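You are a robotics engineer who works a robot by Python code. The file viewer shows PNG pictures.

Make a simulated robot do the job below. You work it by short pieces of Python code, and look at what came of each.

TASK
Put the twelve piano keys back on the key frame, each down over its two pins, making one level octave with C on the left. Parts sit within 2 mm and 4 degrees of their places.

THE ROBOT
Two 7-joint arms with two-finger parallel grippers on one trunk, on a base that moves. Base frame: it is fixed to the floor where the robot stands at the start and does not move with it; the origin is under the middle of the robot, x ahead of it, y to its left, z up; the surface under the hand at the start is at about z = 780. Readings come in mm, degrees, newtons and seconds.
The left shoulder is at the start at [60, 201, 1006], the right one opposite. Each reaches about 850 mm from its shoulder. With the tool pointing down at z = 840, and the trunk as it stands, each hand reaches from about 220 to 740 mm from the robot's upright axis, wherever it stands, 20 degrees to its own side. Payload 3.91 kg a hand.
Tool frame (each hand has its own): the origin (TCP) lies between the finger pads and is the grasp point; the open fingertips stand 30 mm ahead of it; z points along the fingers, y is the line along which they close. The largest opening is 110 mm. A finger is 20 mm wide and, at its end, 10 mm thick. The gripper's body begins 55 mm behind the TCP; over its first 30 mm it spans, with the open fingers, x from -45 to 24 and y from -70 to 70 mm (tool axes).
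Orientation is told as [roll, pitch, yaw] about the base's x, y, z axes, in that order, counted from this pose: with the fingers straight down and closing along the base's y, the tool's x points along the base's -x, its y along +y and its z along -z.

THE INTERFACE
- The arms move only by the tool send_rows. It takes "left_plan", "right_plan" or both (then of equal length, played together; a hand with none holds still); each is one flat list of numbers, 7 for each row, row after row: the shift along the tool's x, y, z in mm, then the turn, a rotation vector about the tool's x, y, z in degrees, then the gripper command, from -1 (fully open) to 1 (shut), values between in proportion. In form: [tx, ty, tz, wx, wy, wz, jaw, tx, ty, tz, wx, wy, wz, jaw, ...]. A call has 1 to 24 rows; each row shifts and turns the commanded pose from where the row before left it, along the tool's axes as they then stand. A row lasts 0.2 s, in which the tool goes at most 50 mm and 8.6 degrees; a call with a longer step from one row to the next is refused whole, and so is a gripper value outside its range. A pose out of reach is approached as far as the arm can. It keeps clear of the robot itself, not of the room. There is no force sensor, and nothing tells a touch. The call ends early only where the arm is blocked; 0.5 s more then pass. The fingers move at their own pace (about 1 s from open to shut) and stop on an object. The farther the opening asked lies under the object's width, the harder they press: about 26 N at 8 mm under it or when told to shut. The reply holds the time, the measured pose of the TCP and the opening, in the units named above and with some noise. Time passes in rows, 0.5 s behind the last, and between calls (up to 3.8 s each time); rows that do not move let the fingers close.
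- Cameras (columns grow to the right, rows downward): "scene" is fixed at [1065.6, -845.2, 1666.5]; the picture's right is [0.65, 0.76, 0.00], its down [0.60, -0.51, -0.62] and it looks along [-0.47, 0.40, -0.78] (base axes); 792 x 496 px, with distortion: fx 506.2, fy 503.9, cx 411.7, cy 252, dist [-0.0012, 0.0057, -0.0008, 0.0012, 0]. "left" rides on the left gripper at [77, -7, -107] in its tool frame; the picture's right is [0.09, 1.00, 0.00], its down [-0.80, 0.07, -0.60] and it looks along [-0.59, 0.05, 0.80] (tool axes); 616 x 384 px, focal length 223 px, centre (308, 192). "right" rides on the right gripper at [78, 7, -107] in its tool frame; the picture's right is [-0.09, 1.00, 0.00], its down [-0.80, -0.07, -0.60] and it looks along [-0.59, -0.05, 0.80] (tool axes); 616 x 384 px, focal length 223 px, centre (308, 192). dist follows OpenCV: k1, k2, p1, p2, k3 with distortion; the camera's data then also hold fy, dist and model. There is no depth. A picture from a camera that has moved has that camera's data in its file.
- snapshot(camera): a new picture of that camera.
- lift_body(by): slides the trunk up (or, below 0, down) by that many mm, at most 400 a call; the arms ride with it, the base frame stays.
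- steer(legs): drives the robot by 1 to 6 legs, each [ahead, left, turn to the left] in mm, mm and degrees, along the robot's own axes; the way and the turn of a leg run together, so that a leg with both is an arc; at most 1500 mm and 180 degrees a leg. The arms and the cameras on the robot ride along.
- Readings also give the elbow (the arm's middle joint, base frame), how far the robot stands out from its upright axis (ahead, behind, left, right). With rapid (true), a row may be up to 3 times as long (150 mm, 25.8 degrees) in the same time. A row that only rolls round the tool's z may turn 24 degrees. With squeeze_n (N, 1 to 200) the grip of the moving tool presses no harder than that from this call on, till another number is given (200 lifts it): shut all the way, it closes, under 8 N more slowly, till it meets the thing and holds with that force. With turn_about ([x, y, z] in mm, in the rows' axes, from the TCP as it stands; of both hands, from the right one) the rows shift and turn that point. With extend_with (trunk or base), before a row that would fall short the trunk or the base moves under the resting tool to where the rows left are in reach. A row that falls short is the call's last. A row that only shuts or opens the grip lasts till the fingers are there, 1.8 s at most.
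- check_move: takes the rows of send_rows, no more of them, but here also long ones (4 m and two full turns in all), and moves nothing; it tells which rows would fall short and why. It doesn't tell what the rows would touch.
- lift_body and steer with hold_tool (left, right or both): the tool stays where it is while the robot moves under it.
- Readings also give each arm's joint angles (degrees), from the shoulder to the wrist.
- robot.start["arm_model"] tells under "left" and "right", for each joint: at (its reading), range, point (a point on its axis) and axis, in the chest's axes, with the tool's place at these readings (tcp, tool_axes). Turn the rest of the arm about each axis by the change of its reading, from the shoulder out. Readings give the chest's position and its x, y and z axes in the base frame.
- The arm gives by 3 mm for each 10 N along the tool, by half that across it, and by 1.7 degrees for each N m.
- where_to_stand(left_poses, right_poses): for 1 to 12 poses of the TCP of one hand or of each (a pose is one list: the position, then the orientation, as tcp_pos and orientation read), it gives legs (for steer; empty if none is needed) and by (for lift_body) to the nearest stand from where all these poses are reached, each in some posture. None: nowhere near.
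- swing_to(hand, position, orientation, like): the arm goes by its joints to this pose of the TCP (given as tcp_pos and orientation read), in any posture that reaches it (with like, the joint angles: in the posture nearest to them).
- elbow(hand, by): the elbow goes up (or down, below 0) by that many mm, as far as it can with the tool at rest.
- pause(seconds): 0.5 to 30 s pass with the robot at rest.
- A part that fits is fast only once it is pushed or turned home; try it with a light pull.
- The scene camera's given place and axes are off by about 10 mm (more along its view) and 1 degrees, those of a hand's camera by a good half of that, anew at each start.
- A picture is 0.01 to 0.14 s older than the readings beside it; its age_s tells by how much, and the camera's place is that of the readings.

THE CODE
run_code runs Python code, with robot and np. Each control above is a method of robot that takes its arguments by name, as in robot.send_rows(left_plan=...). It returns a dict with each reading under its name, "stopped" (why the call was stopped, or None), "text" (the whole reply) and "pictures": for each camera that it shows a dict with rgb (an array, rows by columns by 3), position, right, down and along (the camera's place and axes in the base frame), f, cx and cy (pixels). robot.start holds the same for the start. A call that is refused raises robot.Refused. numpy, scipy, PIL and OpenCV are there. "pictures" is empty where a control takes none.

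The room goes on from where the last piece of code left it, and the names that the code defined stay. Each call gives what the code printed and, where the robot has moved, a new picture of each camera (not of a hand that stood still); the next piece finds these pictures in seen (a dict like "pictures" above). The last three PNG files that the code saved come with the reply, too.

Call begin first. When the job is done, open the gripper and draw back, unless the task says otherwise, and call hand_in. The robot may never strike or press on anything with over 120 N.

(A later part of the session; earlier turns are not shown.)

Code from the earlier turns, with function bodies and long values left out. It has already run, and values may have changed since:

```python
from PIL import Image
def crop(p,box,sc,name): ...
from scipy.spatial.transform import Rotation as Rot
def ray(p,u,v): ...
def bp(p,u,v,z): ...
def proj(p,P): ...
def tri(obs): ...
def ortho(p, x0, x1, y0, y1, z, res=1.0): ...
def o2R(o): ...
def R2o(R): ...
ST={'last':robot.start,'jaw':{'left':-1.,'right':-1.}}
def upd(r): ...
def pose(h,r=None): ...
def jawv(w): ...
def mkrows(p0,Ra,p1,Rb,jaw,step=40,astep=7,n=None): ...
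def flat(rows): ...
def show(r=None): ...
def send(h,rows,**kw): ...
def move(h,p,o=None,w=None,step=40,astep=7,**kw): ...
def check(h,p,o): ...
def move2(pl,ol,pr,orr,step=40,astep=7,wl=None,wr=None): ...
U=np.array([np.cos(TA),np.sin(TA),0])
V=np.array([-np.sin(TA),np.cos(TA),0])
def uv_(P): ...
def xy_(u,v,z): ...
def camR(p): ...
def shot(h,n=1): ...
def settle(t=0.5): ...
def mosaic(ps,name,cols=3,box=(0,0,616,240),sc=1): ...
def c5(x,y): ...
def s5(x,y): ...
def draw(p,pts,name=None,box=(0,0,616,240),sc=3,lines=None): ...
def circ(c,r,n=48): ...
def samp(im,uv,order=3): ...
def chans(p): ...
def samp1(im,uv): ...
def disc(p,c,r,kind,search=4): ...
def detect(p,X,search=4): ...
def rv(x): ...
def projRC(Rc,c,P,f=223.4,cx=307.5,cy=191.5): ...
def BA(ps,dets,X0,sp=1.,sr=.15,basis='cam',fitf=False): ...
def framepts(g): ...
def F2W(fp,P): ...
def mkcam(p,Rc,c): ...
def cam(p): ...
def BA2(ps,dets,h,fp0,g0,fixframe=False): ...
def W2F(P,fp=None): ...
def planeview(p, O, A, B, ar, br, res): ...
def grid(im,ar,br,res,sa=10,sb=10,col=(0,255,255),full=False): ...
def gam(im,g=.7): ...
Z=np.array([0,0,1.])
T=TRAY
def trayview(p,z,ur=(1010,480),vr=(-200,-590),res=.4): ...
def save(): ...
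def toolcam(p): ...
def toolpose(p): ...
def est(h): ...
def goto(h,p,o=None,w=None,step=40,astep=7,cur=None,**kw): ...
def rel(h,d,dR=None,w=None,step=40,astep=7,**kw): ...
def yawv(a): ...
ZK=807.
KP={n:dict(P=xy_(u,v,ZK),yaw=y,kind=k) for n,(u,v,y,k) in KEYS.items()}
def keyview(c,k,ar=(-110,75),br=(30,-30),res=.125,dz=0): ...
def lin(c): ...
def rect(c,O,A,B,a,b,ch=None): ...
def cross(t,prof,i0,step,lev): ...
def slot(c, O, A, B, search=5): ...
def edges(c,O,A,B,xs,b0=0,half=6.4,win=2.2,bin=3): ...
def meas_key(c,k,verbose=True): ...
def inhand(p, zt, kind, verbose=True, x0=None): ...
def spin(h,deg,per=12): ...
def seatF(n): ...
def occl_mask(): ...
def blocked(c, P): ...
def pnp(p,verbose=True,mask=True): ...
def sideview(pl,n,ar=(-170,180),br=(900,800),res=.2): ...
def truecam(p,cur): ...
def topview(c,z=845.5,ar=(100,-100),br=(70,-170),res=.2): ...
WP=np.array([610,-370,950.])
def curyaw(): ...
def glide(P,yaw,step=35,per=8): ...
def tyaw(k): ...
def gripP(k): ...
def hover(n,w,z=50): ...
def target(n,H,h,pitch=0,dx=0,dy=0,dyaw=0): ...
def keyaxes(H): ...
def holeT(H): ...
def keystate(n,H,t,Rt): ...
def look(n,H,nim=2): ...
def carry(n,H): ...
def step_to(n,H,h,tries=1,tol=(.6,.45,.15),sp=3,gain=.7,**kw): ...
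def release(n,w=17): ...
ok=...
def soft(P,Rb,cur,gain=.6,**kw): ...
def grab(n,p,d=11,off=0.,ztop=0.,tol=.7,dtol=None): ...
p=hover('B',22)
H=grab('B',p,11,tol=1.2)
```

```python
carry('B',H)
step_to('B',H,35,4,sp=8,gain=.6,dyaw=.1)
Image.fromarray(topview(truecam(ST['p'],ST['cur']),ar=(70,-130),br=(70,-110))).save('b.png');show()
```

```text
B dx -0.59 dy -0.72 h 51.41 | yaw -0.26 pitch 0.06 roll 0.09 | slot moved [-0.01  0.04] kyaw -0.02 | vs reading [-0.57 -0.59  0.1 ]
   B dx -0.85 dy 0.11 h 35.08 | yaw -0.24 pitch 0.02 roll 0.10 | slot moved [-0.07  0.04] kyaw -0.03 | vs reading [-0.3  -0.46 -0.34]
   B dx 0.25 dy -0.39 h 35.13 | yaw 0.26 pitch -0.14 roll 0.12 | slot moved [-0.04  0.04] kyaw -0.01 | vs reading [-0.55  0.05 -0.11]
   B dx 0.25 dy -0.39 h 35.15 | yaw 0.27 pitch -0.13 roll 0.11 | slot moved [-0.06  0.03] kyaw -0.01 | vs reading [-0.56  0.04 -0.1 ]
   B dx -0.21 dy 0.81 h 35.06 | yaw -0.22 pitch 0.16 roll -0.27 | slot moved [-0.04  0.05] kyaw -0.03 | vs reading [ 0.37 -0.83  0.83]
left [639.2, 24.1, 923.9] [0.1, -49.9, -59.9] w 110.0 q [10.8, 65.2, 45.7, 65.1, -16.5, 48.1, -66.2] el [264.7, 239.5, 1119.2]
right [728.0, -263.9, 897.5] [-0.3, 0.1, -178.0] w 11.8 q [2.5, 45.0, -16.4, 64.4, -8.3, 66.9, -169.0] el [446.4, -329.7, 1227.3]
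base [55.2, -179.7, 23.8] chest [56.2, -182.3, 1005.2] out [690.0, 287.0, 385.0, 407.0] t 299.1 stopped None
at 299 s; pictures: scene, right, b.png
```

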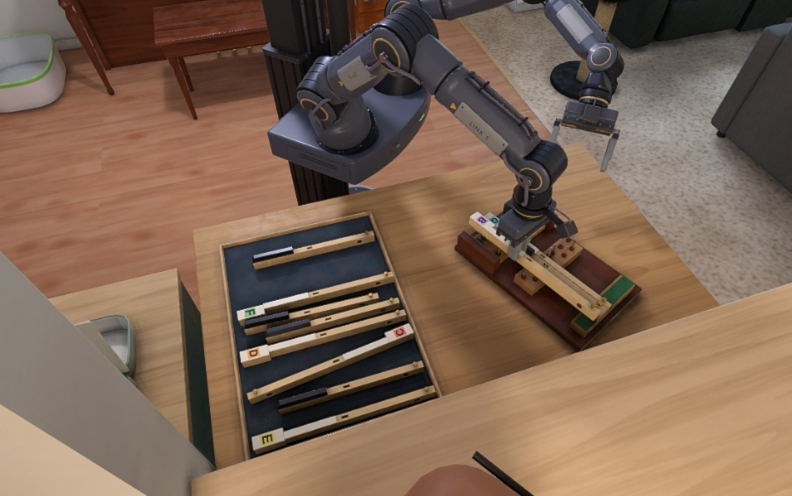

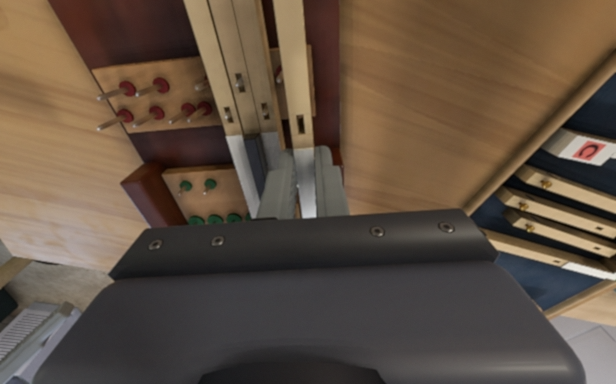

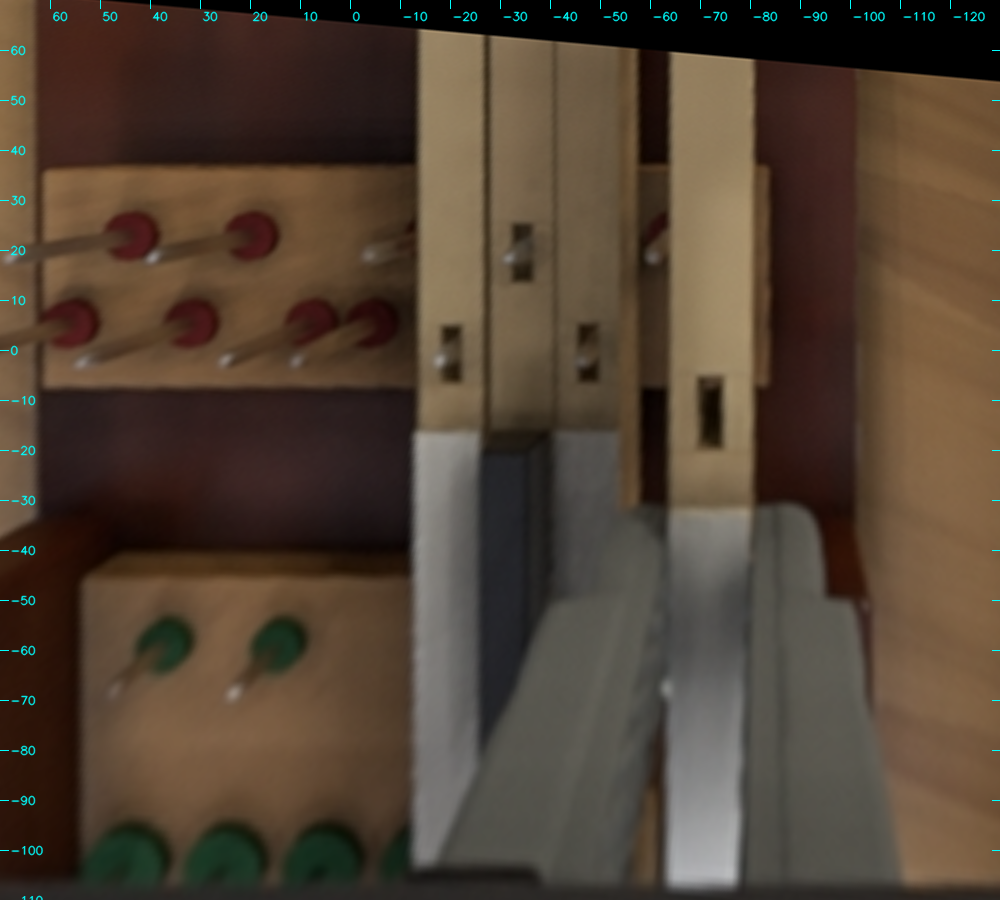

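```python
def blend(a,b,g): return a[0]+g*(b[0]-a[0]),a[1]@Rot.from_rotvec(g*Rot.from_matrix(a[1].T@b[1]).as_rotvec()).as_matrix()
def step_to(n,H,h,tries=1,tol=(.8,.6,.25),sp=3,**kw):
    for it in range(tries):
        tg=target(n,H,h,**kw)
        goto('right',*tg,cur=ST['C'],step=sp,astep=.6);settle()
        st=look(n,H)
        ST['nC']+=1;ST['C']=blend(tg,ST['cur'],max(1/ST['nC'],.25))
        if abs(st[0]-kw.get('dx',0))<tol[0] and abs(st[1]-kw.get('dy',0))<tol[1] and abs(st[3]-kw.get('dyaw',0))<tol[2]: break
    ok=np.linalg.norm(ST['Hn']['S']-H['S'])<.8 and st[2]-h<2
    if not ok: print('RESISTANCE?')
    return ok
def carry(n,H):
    t,_=est('right')
    if t[2]<925: rel('right',[0,0,935-t[2]])
    y0=curyaw()
    if y0<0: glide(WP2,y0+30)
    glide(WP,150)
    t,Rt=target(n,H,75);glide(t,182)
    goto('right',*target(n,H,55),step=15);settle();look(n,H)
    ST['C']=ST['cur'];ST['nC']=1
    step_to(n,H,46,sp=5);step_to(n,H,40,sp=5)
WP2=np.array([560,-470,950.])
ST['C']=blend(target('B',H,35,dyaw=.1),ST['cur'],.5);ST['nC']=2
step_to('B',H,38,dyaw=.1);step_to('B',H,34,2,dyaw=.1)
ok=True
for h,dyaw,tr in((27,.15,2),(19,.15,1),(10,.05,1),(4,0,1),(.7,0,1)):
    ok=step_to('B',H,h,tr,dyaw=dyaw)
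    if not ok: break
if ok: release('B')
```

```text
B dx -0.15 dy 0.21 h 37.92 | yaw 0.25 pitch 0.02 roll -0.25 | slot moved [-0.09  0.06] kyaw -0.03 | vs reading [-0.19 -0.05 -0.08]
   B dx -0.98 dy 0.01 h 33.99 | yaw 0.23 pitch 0.02 roll -0.30 | slot moved [-0.04  0.06] kyaw -0.02 | vs reading [-0.1  -0.84  0.04]
   B dx 0.15 dy -0.03 h 33.79 | yaw 0.26 pitch 0.00 roll -0.32 | slot moved [-0.03  0.05] kyaw -0.02 | vs reading [ 0.26 -0.61 -0.58]
   B dx 0.16 dy -0.78 h 26.57 | yaw 0.28 pitch -0.06 roll 0.41 | slot moved [-0.    0.04] kyaw -0.01 | vs reading [-0.22  0.81  0.61]
   B dx 0.54 dy -0.25 h 26.52 | yaw 0.28 pitch -0.06 roll 0.49 | slot moved [-0.01  0.03] kyaw -0.01 | vs reading [-0.85  0.28 -0.81]
   B dx 0.18 dy 0.14 h 20.29 | yaw -0.27 pitch 0.14 roll 0.09 | slot moved [-0.    0.04] kyaw -0.01 | vs reading [-0.13 -0.09  0.02]
   B dx 0.03 dy -0.22 h 11.12 | yaw -0.25 pitch 0.20 roll 0.04 | slot moved [0.01 0.02] kyaw -0.02 | vs reading [-0.28 -0.64  1.21]
   B dx -0.49 dy -0.46 h 4.36 | yaw -0.21 pitch 0.08 roll 0.14 | slot moved [0.01 0.06] kyaw -0.04 | vs reading [-0.75 -0.1   0.33]
   B dx 0.05 dy -0.79 h 1.35 | yaw -0.24 pitch 0.04 roll 0.13 | slot moved [-0.02  1.15] kyaw -0.04 | vs reading [-0.45 -0.07  0.19]
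RESISTANCE?
at 311 s; pictures: scene, right
```

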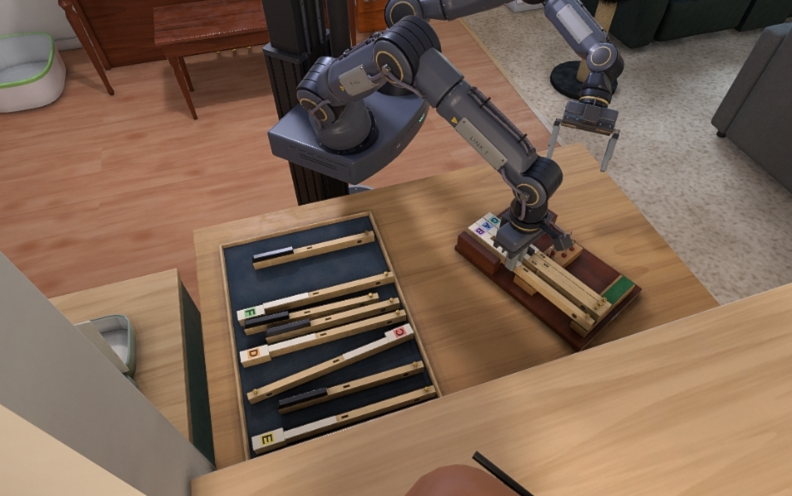

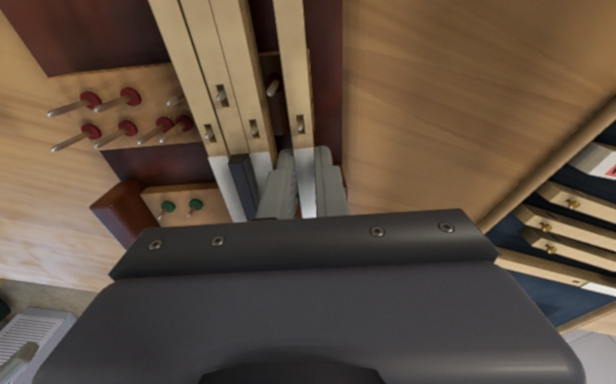

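```python
c=toolcam(ST['p']);O=np.array([H['S'][0],0,H['zt']])
print(edges(c,O,[1,0,0],[0,-1,0],np.arange(-10,52,10)).T)
ar=(-40,60);br=(20,-20)
Image.fromarray(grid(planeview(c,O,[1,0,0],[0,-1,0],ar,br,.1),ar,br,.1,5,5)).save('c.png')
```

```text
[[-10.     0.    10.    20.    30.    40.    50.  ]
 [ -6.45  -6.5   -6.4   -6.35  -6.4   -6.5   -6.55]
 [  6.25   6.25   6.25   6.25   6.3    6.3    6.25]]
at 311 s; pictures: c.png
```

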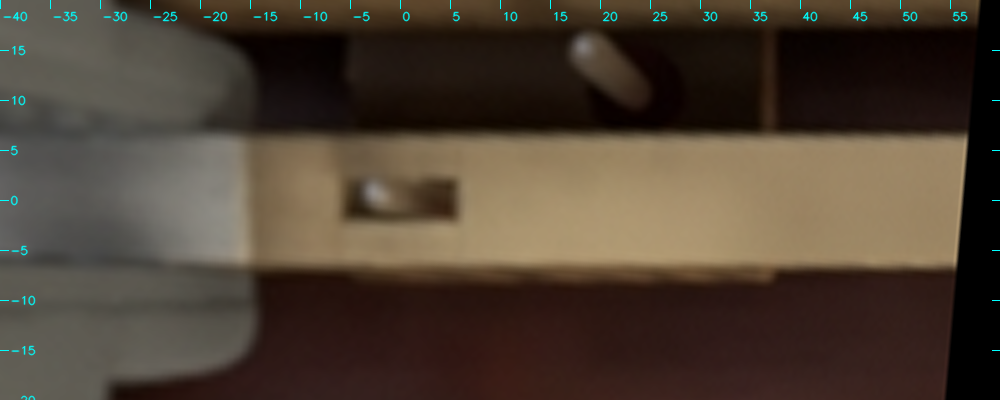

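```python
release('B')
import shutil;shutil.copy('b.png','c.png')
def step_to(n,H,h,tries=1,tol=(.8,.6,.3),sp=3,**kw):
    for it in range(tries):
        tg=target(n,H,h,**kw)
        goto('right',*tg,cur=ST['C'],step=sp,astep=.6);settle()
        st=look(n,H)
        ST['nC']+=1;ST['C']=blend(tg,ST['cur'],max(1/ST['nC'],.25))
        if abs(st[0]-kw.get('dx',0))<tol[0] and abs(st[1]-kw.get('dy',0))<tol[1] and abs(st[3]-kw.get('dyaw',0))<tol[2]: break
    dS=ST['Hn']['S']-H['S']
    ok=abs(dS[0])<.6 and (h<9 or abs(dS[1])<.7) and st[2]-h<2
    if not ok: print('RESISTANCE?')
    return ok
p=hover('k1',22,z=58)
H=grab('k1',p,-2.8,ztop=13,tol=1.3)
```

```text
opened 17.0
pnp n 8 corr [-0.08  0.01  0.28  0.01 -0.01  0.02] rms 0.09
slot [ 1.06  0.71 11.77  4.21] dyaw 0.02 mid0 0.68 w 12.70 n 14 res 0.02
slot [ 0.16  0.14 11.78  4.24] dyaw 0.06 mid0 0.07 w 12.81 n 14 res 0.01
err along 0.00 across -0.79 z 57.74 yaw 0.14 w 22.3 [8.3, 10.4, -72.9, 118.9, 10.3, 38.3, 48.8]
  above: along 0.73 across -0.36 z 48.06 yaw 0.14
  down: along -0.22 across -0.86 z 32.62 (want 32.8) [   0.09   -0.1  -111.32]
  width 10.1 zt 32.26 [  -0.42    0.03 -111.27]
in hand: slot [47.23 -0.14 32.26] size [11.89  4.27] yaw 0.15 mid0 0.02 width 12.91 slope -0.0022 res 0.02
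in hand: slot [47.25 -0.12 32.26] size [11.93  4.29] yaw 0.13 mid0 -0.11 width 13.11 slope -0.0028 res 0.02
at 335 s; pictures: scene, right, b.png, c.png, a.png
```

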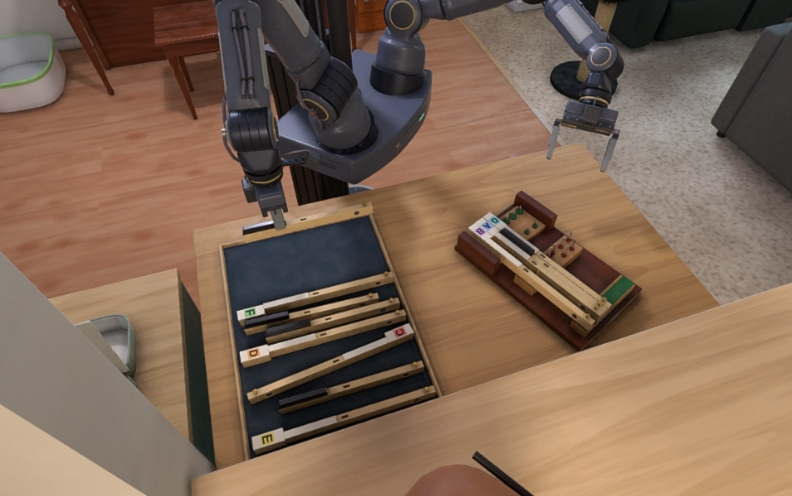

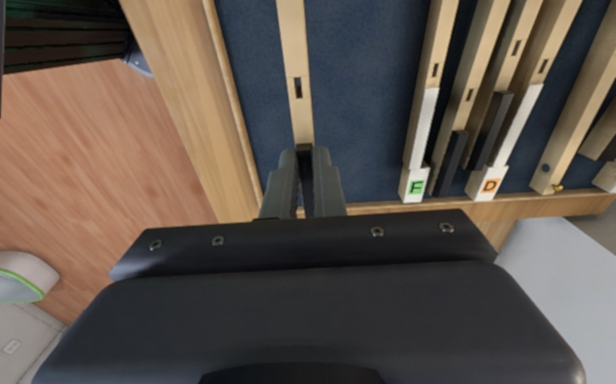

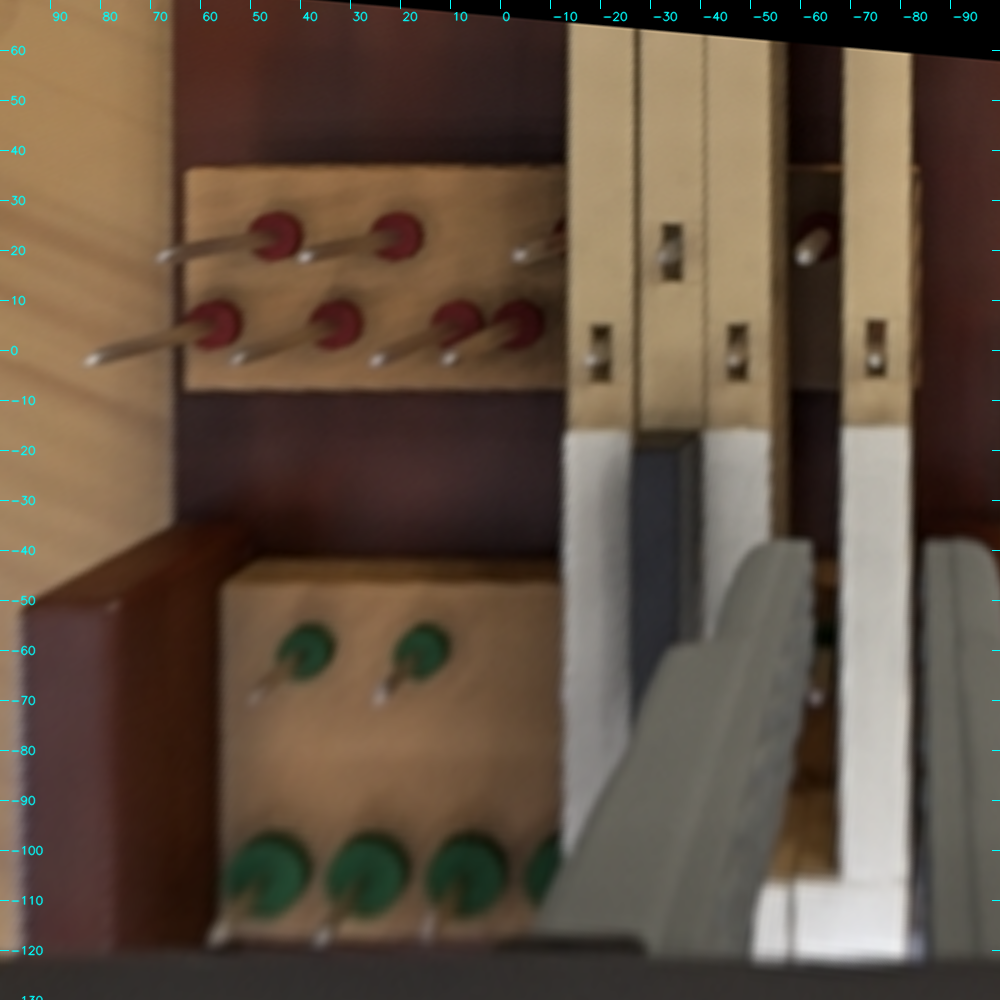

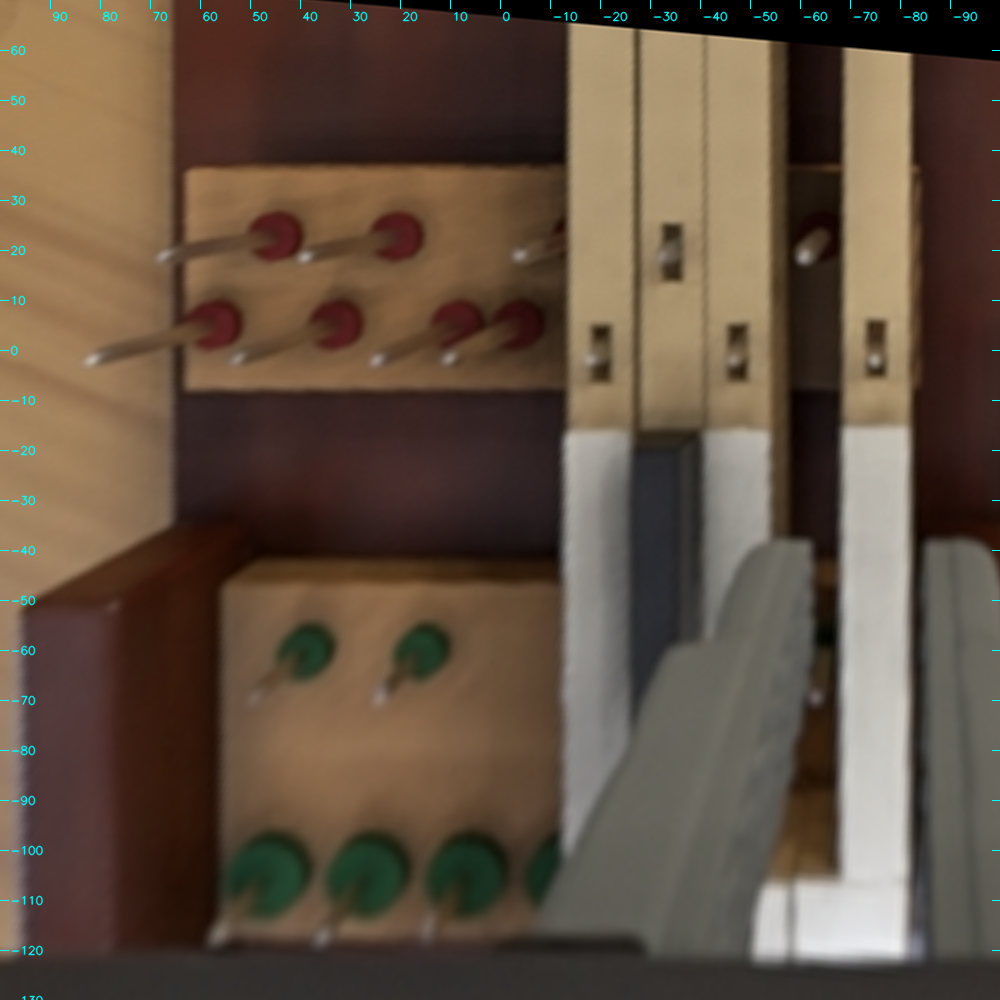

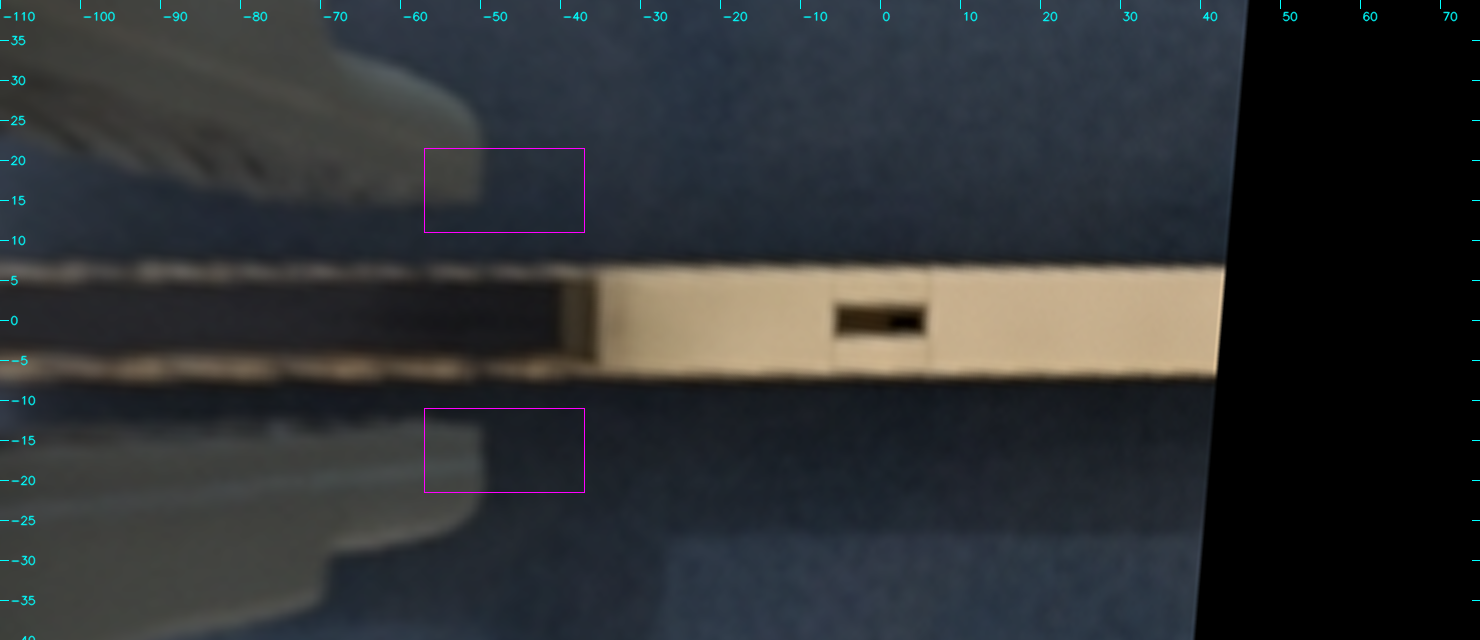

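```python
H['yaw']=0.
def place_black(n,H):
    ok=step_to(n,H,35,3,dx=.3,pitch=.7)
    for h,pitch,tr in((28.5,1.5,3),(24,1.5,1),(18,1.5,1),(11,1,1),(5,.4,1),(1.5,0,1)):
        if not ok: break
        ok=step_to(n,H,h,tr,pitch=pitch,dx=.3 if h>10 else .1)
    if ok: release(n,16)
    return ok
carry('A#',H)
place_black('A#',H)
```

```text
A# dx -0.57 dy 0.27 h 54.80 | yaw -0.16 pitch -0.04 roll 0.14 | slot moved [0.04 0.11] kyaw -1.28 | vs reading [-0.56  0.48  0.37]
   A# dx -0.12 dy -0.14 h 45.78 | yaw -0.11 pitch -0.03 roll 0.16 | slot moved [0.05 0.11] kyaw -0.76 | vs reading [-0.14 -0.18 -0.51]
   A# dx -0.77 dy -0.27 h 39.26 | yaw -0.15 pitch -0.05 roll 0.15 | slot moved [0.03 0.11] kyaw 0.13 | vs reading [-0.21 -0.02 -0.12]
   A# dx 0.59 dy 1.01 h 35.58 | yaw 0.38 pitch 0.71 roll -0.13 | slot moved [0.06 0.1 ] kyaw -0.02 | vs reading [ 0.28 -0.69 -0.2 ]
   A# dx 1.03 dy 0.44 h 34.48 | yaw -0.16 pitch 0.56 roll -0.25 | slot moved [0.08 0.09] kyaw -0.02 | vs reading [-0.53  0.04  0.73]
   A# dx 0.29 dy 0.22 h 28.60 | yaw -0.11 pitch 1.09 roll -0.22 | slot moved [0.07 0.1 ] kyaw 0.00 | vs reading [-0.4  -0.96  0.45]
   A# dx 0.49 dy 0.54 h 25.15 | yaw -0.17 pitch 1.68 roll -0.21 | slot moved [0.07 0.11] kyaw 0.01 | vs reading [-0.33 -0.34 -0.11]
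   A# dx 0.61 dy 0.69 h 18.07 | yaw -0.11 pitch 1.61 roll -0.22 | slot moved [0.06 0.1 ] kyaw 0.02 | vs reading [-1.12  0.09  0.17]
   A# dx -0.17 dy 0.45 h 11.19 | yaw 0.42 pitch 1.16 roll 0.13 | slot moved [0.08 0.09] kyaw -0.04 | vs reading [ 0.42 -0.27 -0.95]
   A# dx 0.21 dy -0.15 h 4.79 | yaw 0.02 pitch 0.30 roll 0.06 | slot moved [0.07 0.07] kyaw -0.04 | vs reading [-0.33 -0.45 -0.65]
   A# dx 0.20 dy -0.09 h 1.51 | yaw 0.03 pitch 0.03 roll 0.01 | slot moved [0.07 1.26] kyaw 0.00 | vs reading [-0.6  -0.48 -0.52]
opened 16.0
pnp n 10 corr [-0.53 -0.03  0.79  0.   -0.01  0.07] rms 0.09
at 364 s; pictures: scene, right, b.png, a.png
```

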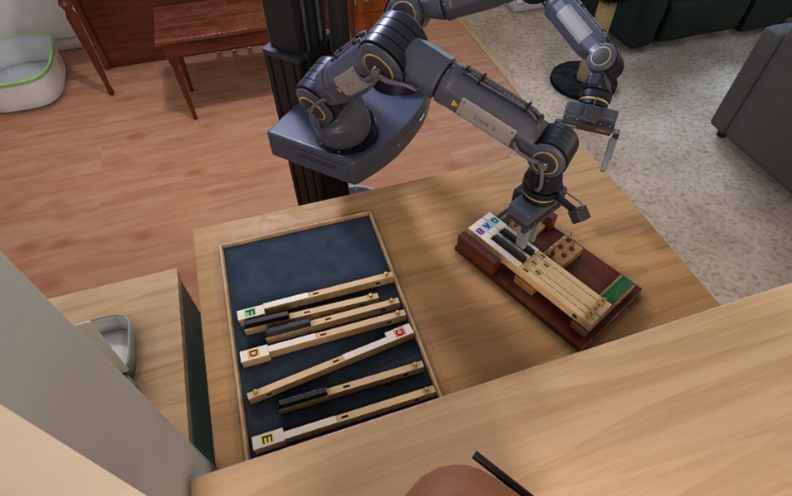

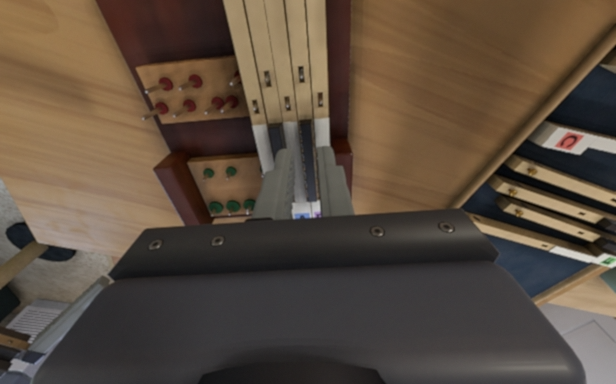

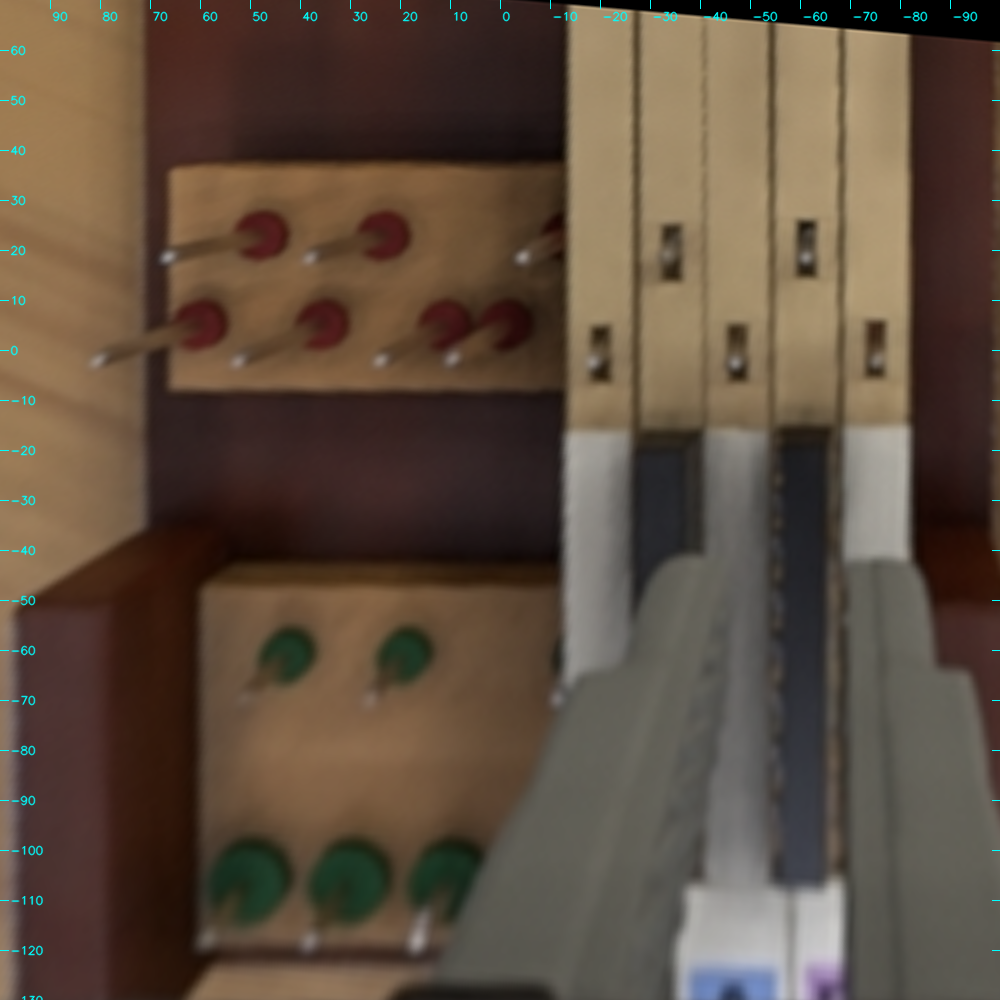

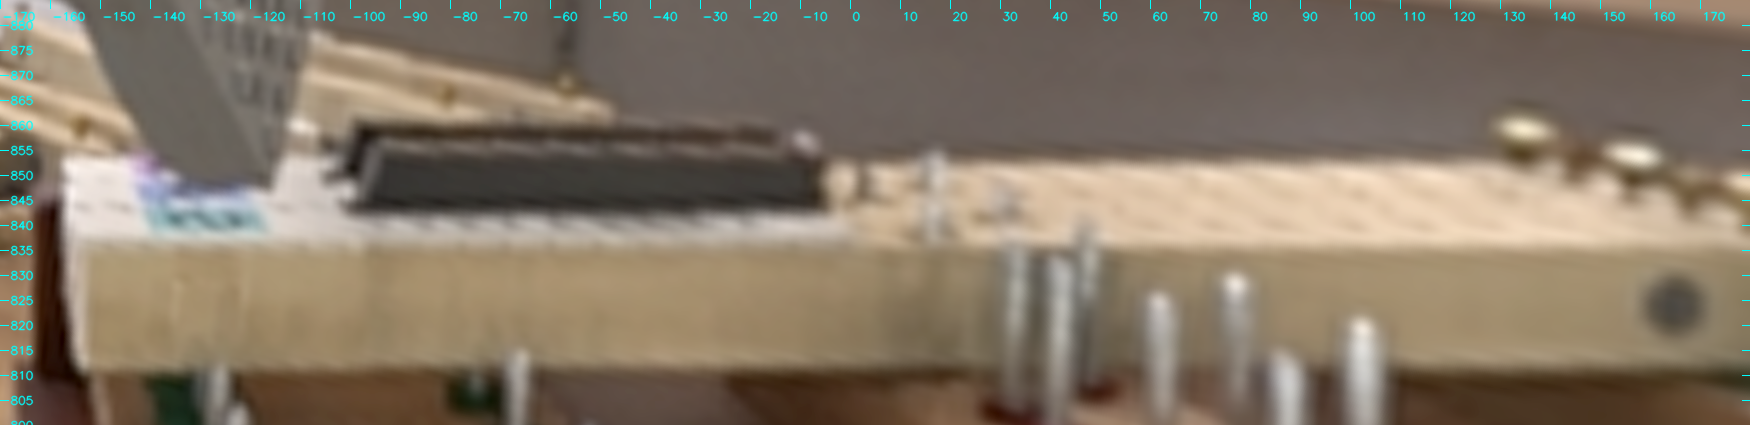

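```python
def place_white(n,H,bias=0.):
    ok=step_to(n,H,35,3,dyaw=bias)
    for h,dyaw,tr in((27.5,bias,3),(19,bias,1),(10,bias/2,1),(4,0,1),(.8,0,1)):
        if not ok: break
        ok=step_to(n,H,h,tr,dyaw=dyaw)
    if ok: release(n,17)
    return ok
p=hover('F',22)
H=grab('F',p,11,tol=1.2)
if H:
    carry('F',H)
    place_white('F',H,-.15)
```

```text
slot [ 0.63  0.17 11.71  4.21] dyaw -0.20 mid0 0.15 w 12.64 n 13 res 0.02
slot [-0.12 -0.35 11.66  4.26] dyaw 0.04 mid0 -0.45 w 12.77 n 13 res 0.02
err along 0.34 across -0.26 z 49.75 yaw -0.22 w 21.9 [22.3, 28.8, -59.0, 96.1, 24.8, 50.1, 48.7]
  above: along 0.65 across -0.43 z 35.96 yaw -0.23
  down: along 0.40 across -0.88 z 17.89 (want 19.0) [  -0.09   -0.05 -111.7 ]
  width 12.2 zt 17.90 [  -0.11   -0.06 -111.19]
in hand: slot [29.23  0.   17.9 ] size [11.76  4.25] yaw -0.04 mid0 -0.09 width 12.68 slope 0.0003 res 0.02
in hand: slot [29.24  0.04 17.9 ] size [11.76  4.23] yaw -0.04 mid0 -0.13 width 12.75 slope 0.0002 res 0.02
   F dx -0.44 dy 0.47 h 55.19 | yaw -0.24 pitch 0.04 roll -0.13 | slot moved [0.02 0.  ] kyaw -0.01 | vs reading [ 0.3  -0.11  0.12]
   F dx 0.07 dy -0.56 h 46.32 | yaw 0.25 pitch -0.03 roll -0.13 | slot moved [ 0.   -0.01] kyaw -0.02 | vs reading [-0.2  -0.52  0.24]
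   F dx -0.26 dy 0.37 h 40.15 | yaw 0.25 pitch -0.00 roll -0.13 | slot moved [ 0.   -0.01] kyaw -0.02 | vs reading [-1.37 -0.36  0.48]
   F dx 0.20 dy 0.16 h 35.09 | yaw -0.09 pitch -0.21 roll 0.31 | slot moved [-0.01 -0.01] kyaw -0.02 | vs reading [-0.   -0.54  0.51]
   F dx 0.38 dy -0.83 h 27.60 | yaw -0.05 pitch -0.23 roll 0.29 | slot moved [-0.   -0.02] kyaw -0.01 | vs reading [-0.37  0.17  0.52]
   F dx 0.37 dy -0.79 h 27.59 | yaw -0.05 pitch -0.23 roll 0.29 | slot moved [-0.02 -0.03] kyaw -0.05 | vs reading [-0.38  0.2   0.51]
   F dx -0.03 dy -0.55 h 27.29 | yaw -0.07 pitch 0.03 roll -0.02 | slot moved [ 0.01 -0.02] kyaw -0.02 | vs reading [-0.38  0.26  0.42]
   F dx -0.30 dy -0.20 h 18.77 | yaw -0.04 pitch 0.15 roll -0.02 | slot moved [ 0.03 -0.02] kyaw -0.01 | vs reading [-0.8   0.    0.48]
   F dx -0.21 dy -0.47 h 10.29 | yaw -0.04 pitch 0.11 roll -0.04 | slot moved [-0.   -0.02] kyaw -0.01 | vs reading [-0.65  0.55  0.04]
   F dx -0.17 dy -0.06 h 4.46 | yaw -0.01 pitch 0.10 roll -0.03 | slot moved [-0.02 -0.06] kyaw -0.03 | vs reading [-0.31 -0.07 -0.29]
   F dx -0.22 dy 0.14 h 1.44 | yaw -0.05 pitch 0.16 roll -0.01 | slot moved [-0.04 -0.12] kyaw 0.00 | vs reading [-0.4   1.34  0.2 ]
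opened 16.8
pnp n 4 corr [-0.28 -0.22  0.26  0.    0.   -0.  ] rms 0.06
at 413 s; pictures: scene, right, b.png, a.png
```

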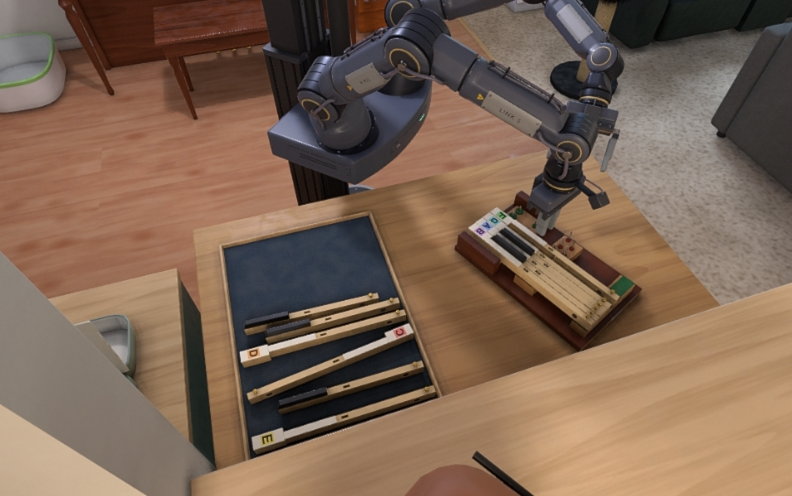

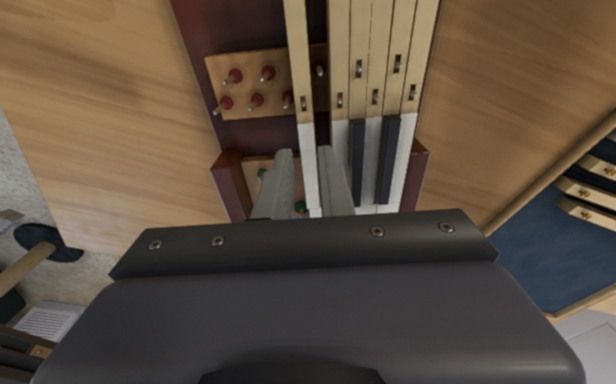

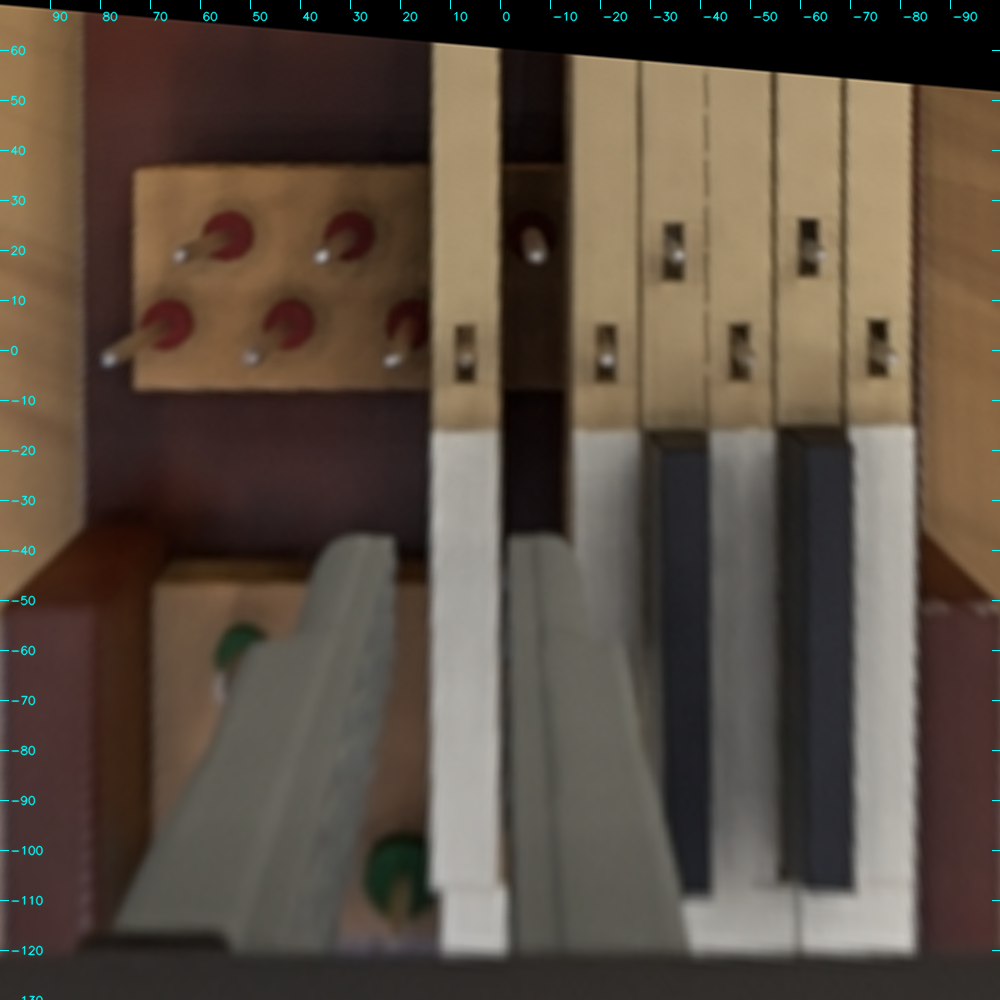

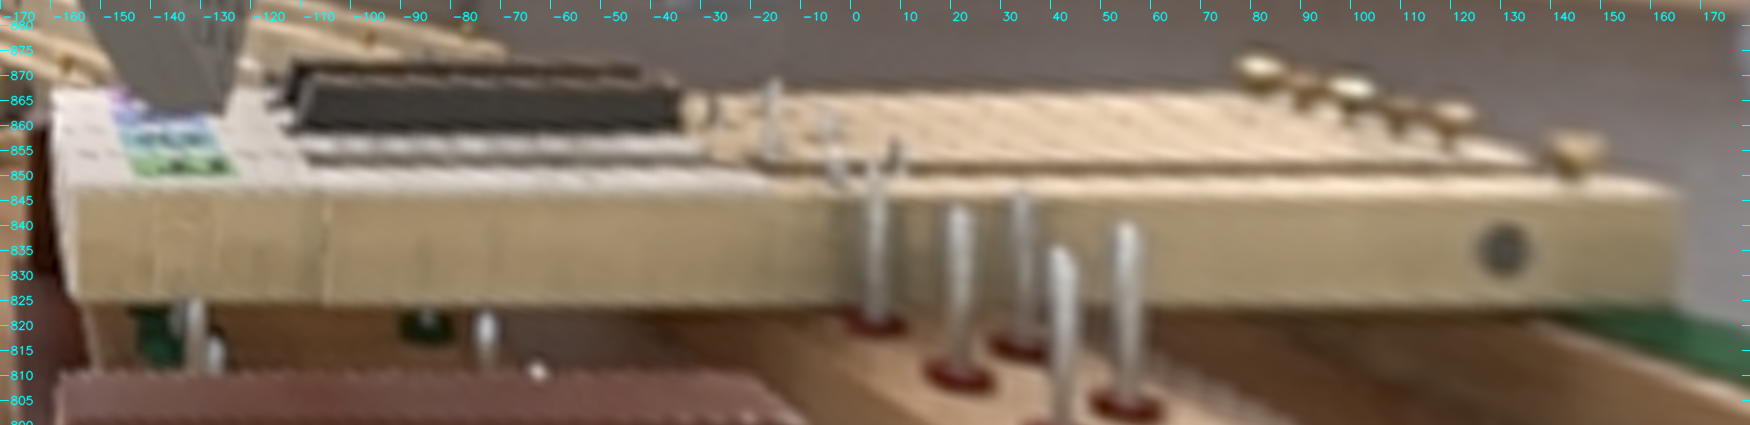

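```python
pl=cam(shot('left',3));print(uv_(pl['position']),uv_(T[5]['position']))
ar=(200,-650);br=(960,780)
a=grid(gam(planeview(pl,1035*U,V,Z,ar,br,.6)),ar,br,.6,50,10)
ar2=(-100,-600);br2=(1100,940)
b=grid(gam(planeview(T[5],[0,0,905],V,U,ar2,br2,.4)),ar2,br2,.4,50,10)
Image.fromarray(a).save('a.png');Image.fromarray(b).save('b.png')
```

```text
[473.14 348.12 931.97] [ 832.84 -442.58 1061.35]
at 413 s; pictures: a.png, b.png
```

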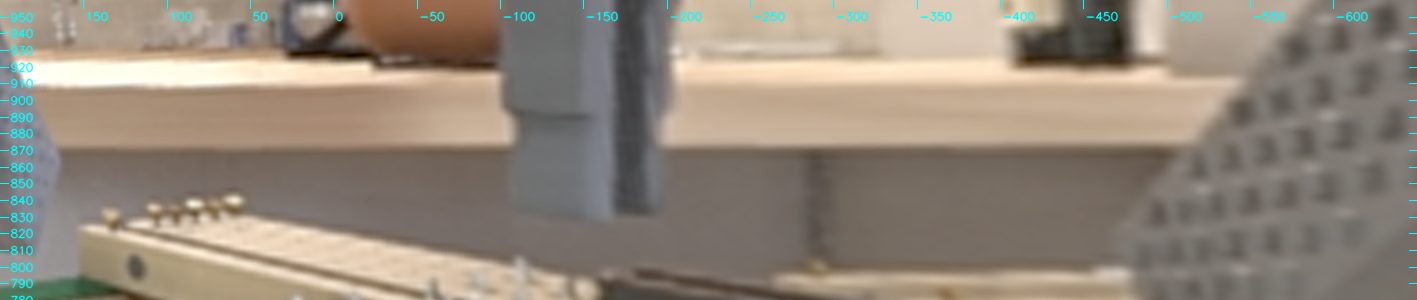

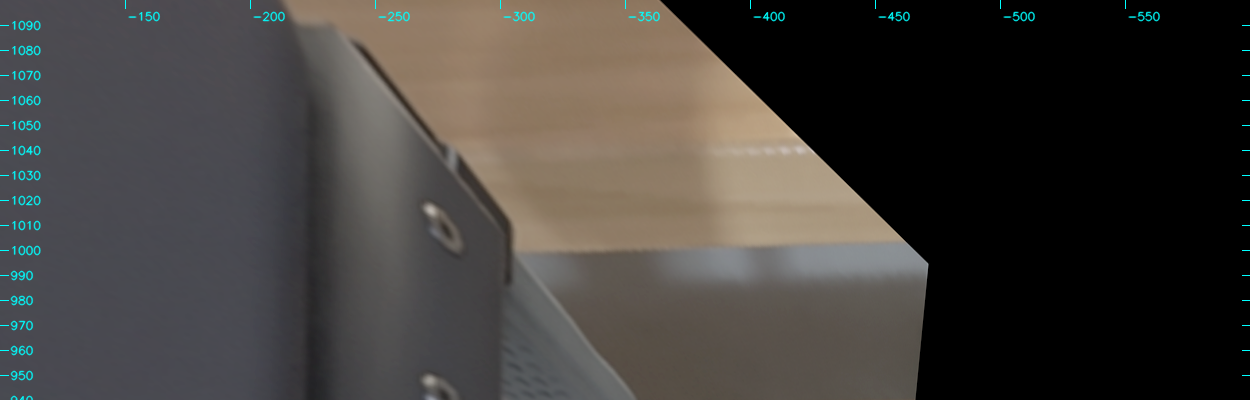

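```python
rel('right',[0,0,30]);ST['jaw']['right']=jawv(24)
glide(WP,82)
glide(xy_(820,-400,930),-111.4);show()
k=KP['k5']
for z in(110,58,32):
    print(z,check('right',gripP(k)+[0,0,z],[0,0,tyaw(k)]))
```

```text
left [638.9, 22.9, 924.2] [0.2, -49.7, -59.8] w 110.0 q [10.8, 65.3, 45.7, 64.9, -16.5, 48.1, -66.3] el [263.4, 239.7, 1121.7]
right [609.5, -682.1, 927.1] [0.0, 0.0, -111.2] w 23.9 q [25.6, 41.1, -67.0, 64.1, 34.7, 75.6, 53.1] el [446.0, -422.3, 1210.1]
base [55.2, -179.7, 23.8] chest [55.6, -182.9, 1006.0] out [690.0, 287.0, 384.0, 736.0] t 423.0 stopped None
110 every row is in reach
58 every row is in reach
32 every row is in reach
at 423 s; pictures: scene, right
```

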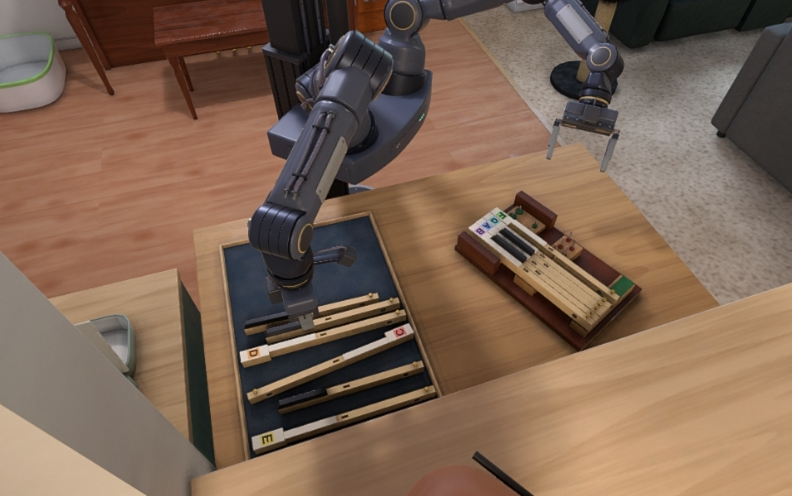

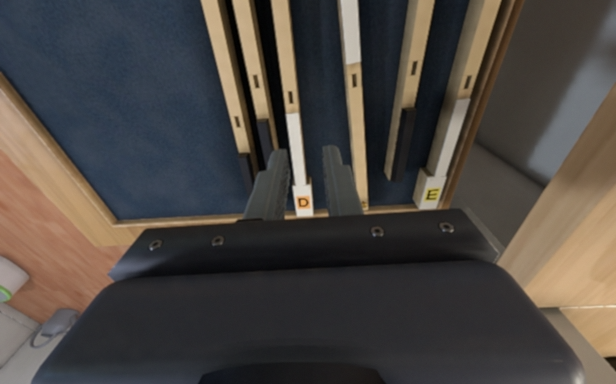

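```python
p=hover('k5',24,z=58);show()
H=grab('k5',p,-2.8,ztop=13,tol=1.5)
```

```text
slot [ 1.73  0.65 11.84  4.26] dyaw -0.05 mid0 0.57 w 12.69 n 14 res 0.02
slot [-1.33  0.46 11.87  4.27] dyaw 0.04 mid0 0.38 w 12.73 n 14 res 0.02
err along -0.12 across -0.03 z 59.11 yaw 0.26 w 23.9 [49.0, 60.9, -56.8, 20.6, 42.1, 88.0, 66.9]
left [638.9, 23.0, 924.1] [0.2, -50.0, -59.8] w 110.0 q [10.9, 65.3, 45.7, 65.0, -16.5, 48.1, -66.3] el [262.1, 242.3, 1115.7]
right [699.1, -726.8, 865.9] [0.0, -0.1, -111.2] w 23.9 q [49.0, 60.9, -56.8, 20.6, 42.1, 88.0, 66.9] el [473.9, -509.3, 1085.0]
base [55.2, -179.7, 23.8] chest [55.7, -183.0, 1006.0] out [690.0, 287.0, 384.0, 814.0] t 426.7 stopped None
  above: along -0.42 across -0.46 z 48.45 yaw -0.04
  down: along -0.79 across 0.04 z 31.76 (want 32.8) [  -0.11    0.24 -111.38]
  width 10.0 zt 32.01 [   0.34    0.12 -111.48]
in hand: slot [46.88  0.   32.01] size [11.79  4.31] yaw -0.08 mid0 -0.06 width 12.70 slope 0.0001 res 0.02
in hand: slot [46.89 -0.01 32.01] size [11.83  4.3 ] yaw -0.04 mid0 -0.06 width 12.72 slope -0.0004 res 0.02
at 434 s; pictures: scene, right, a.png
```

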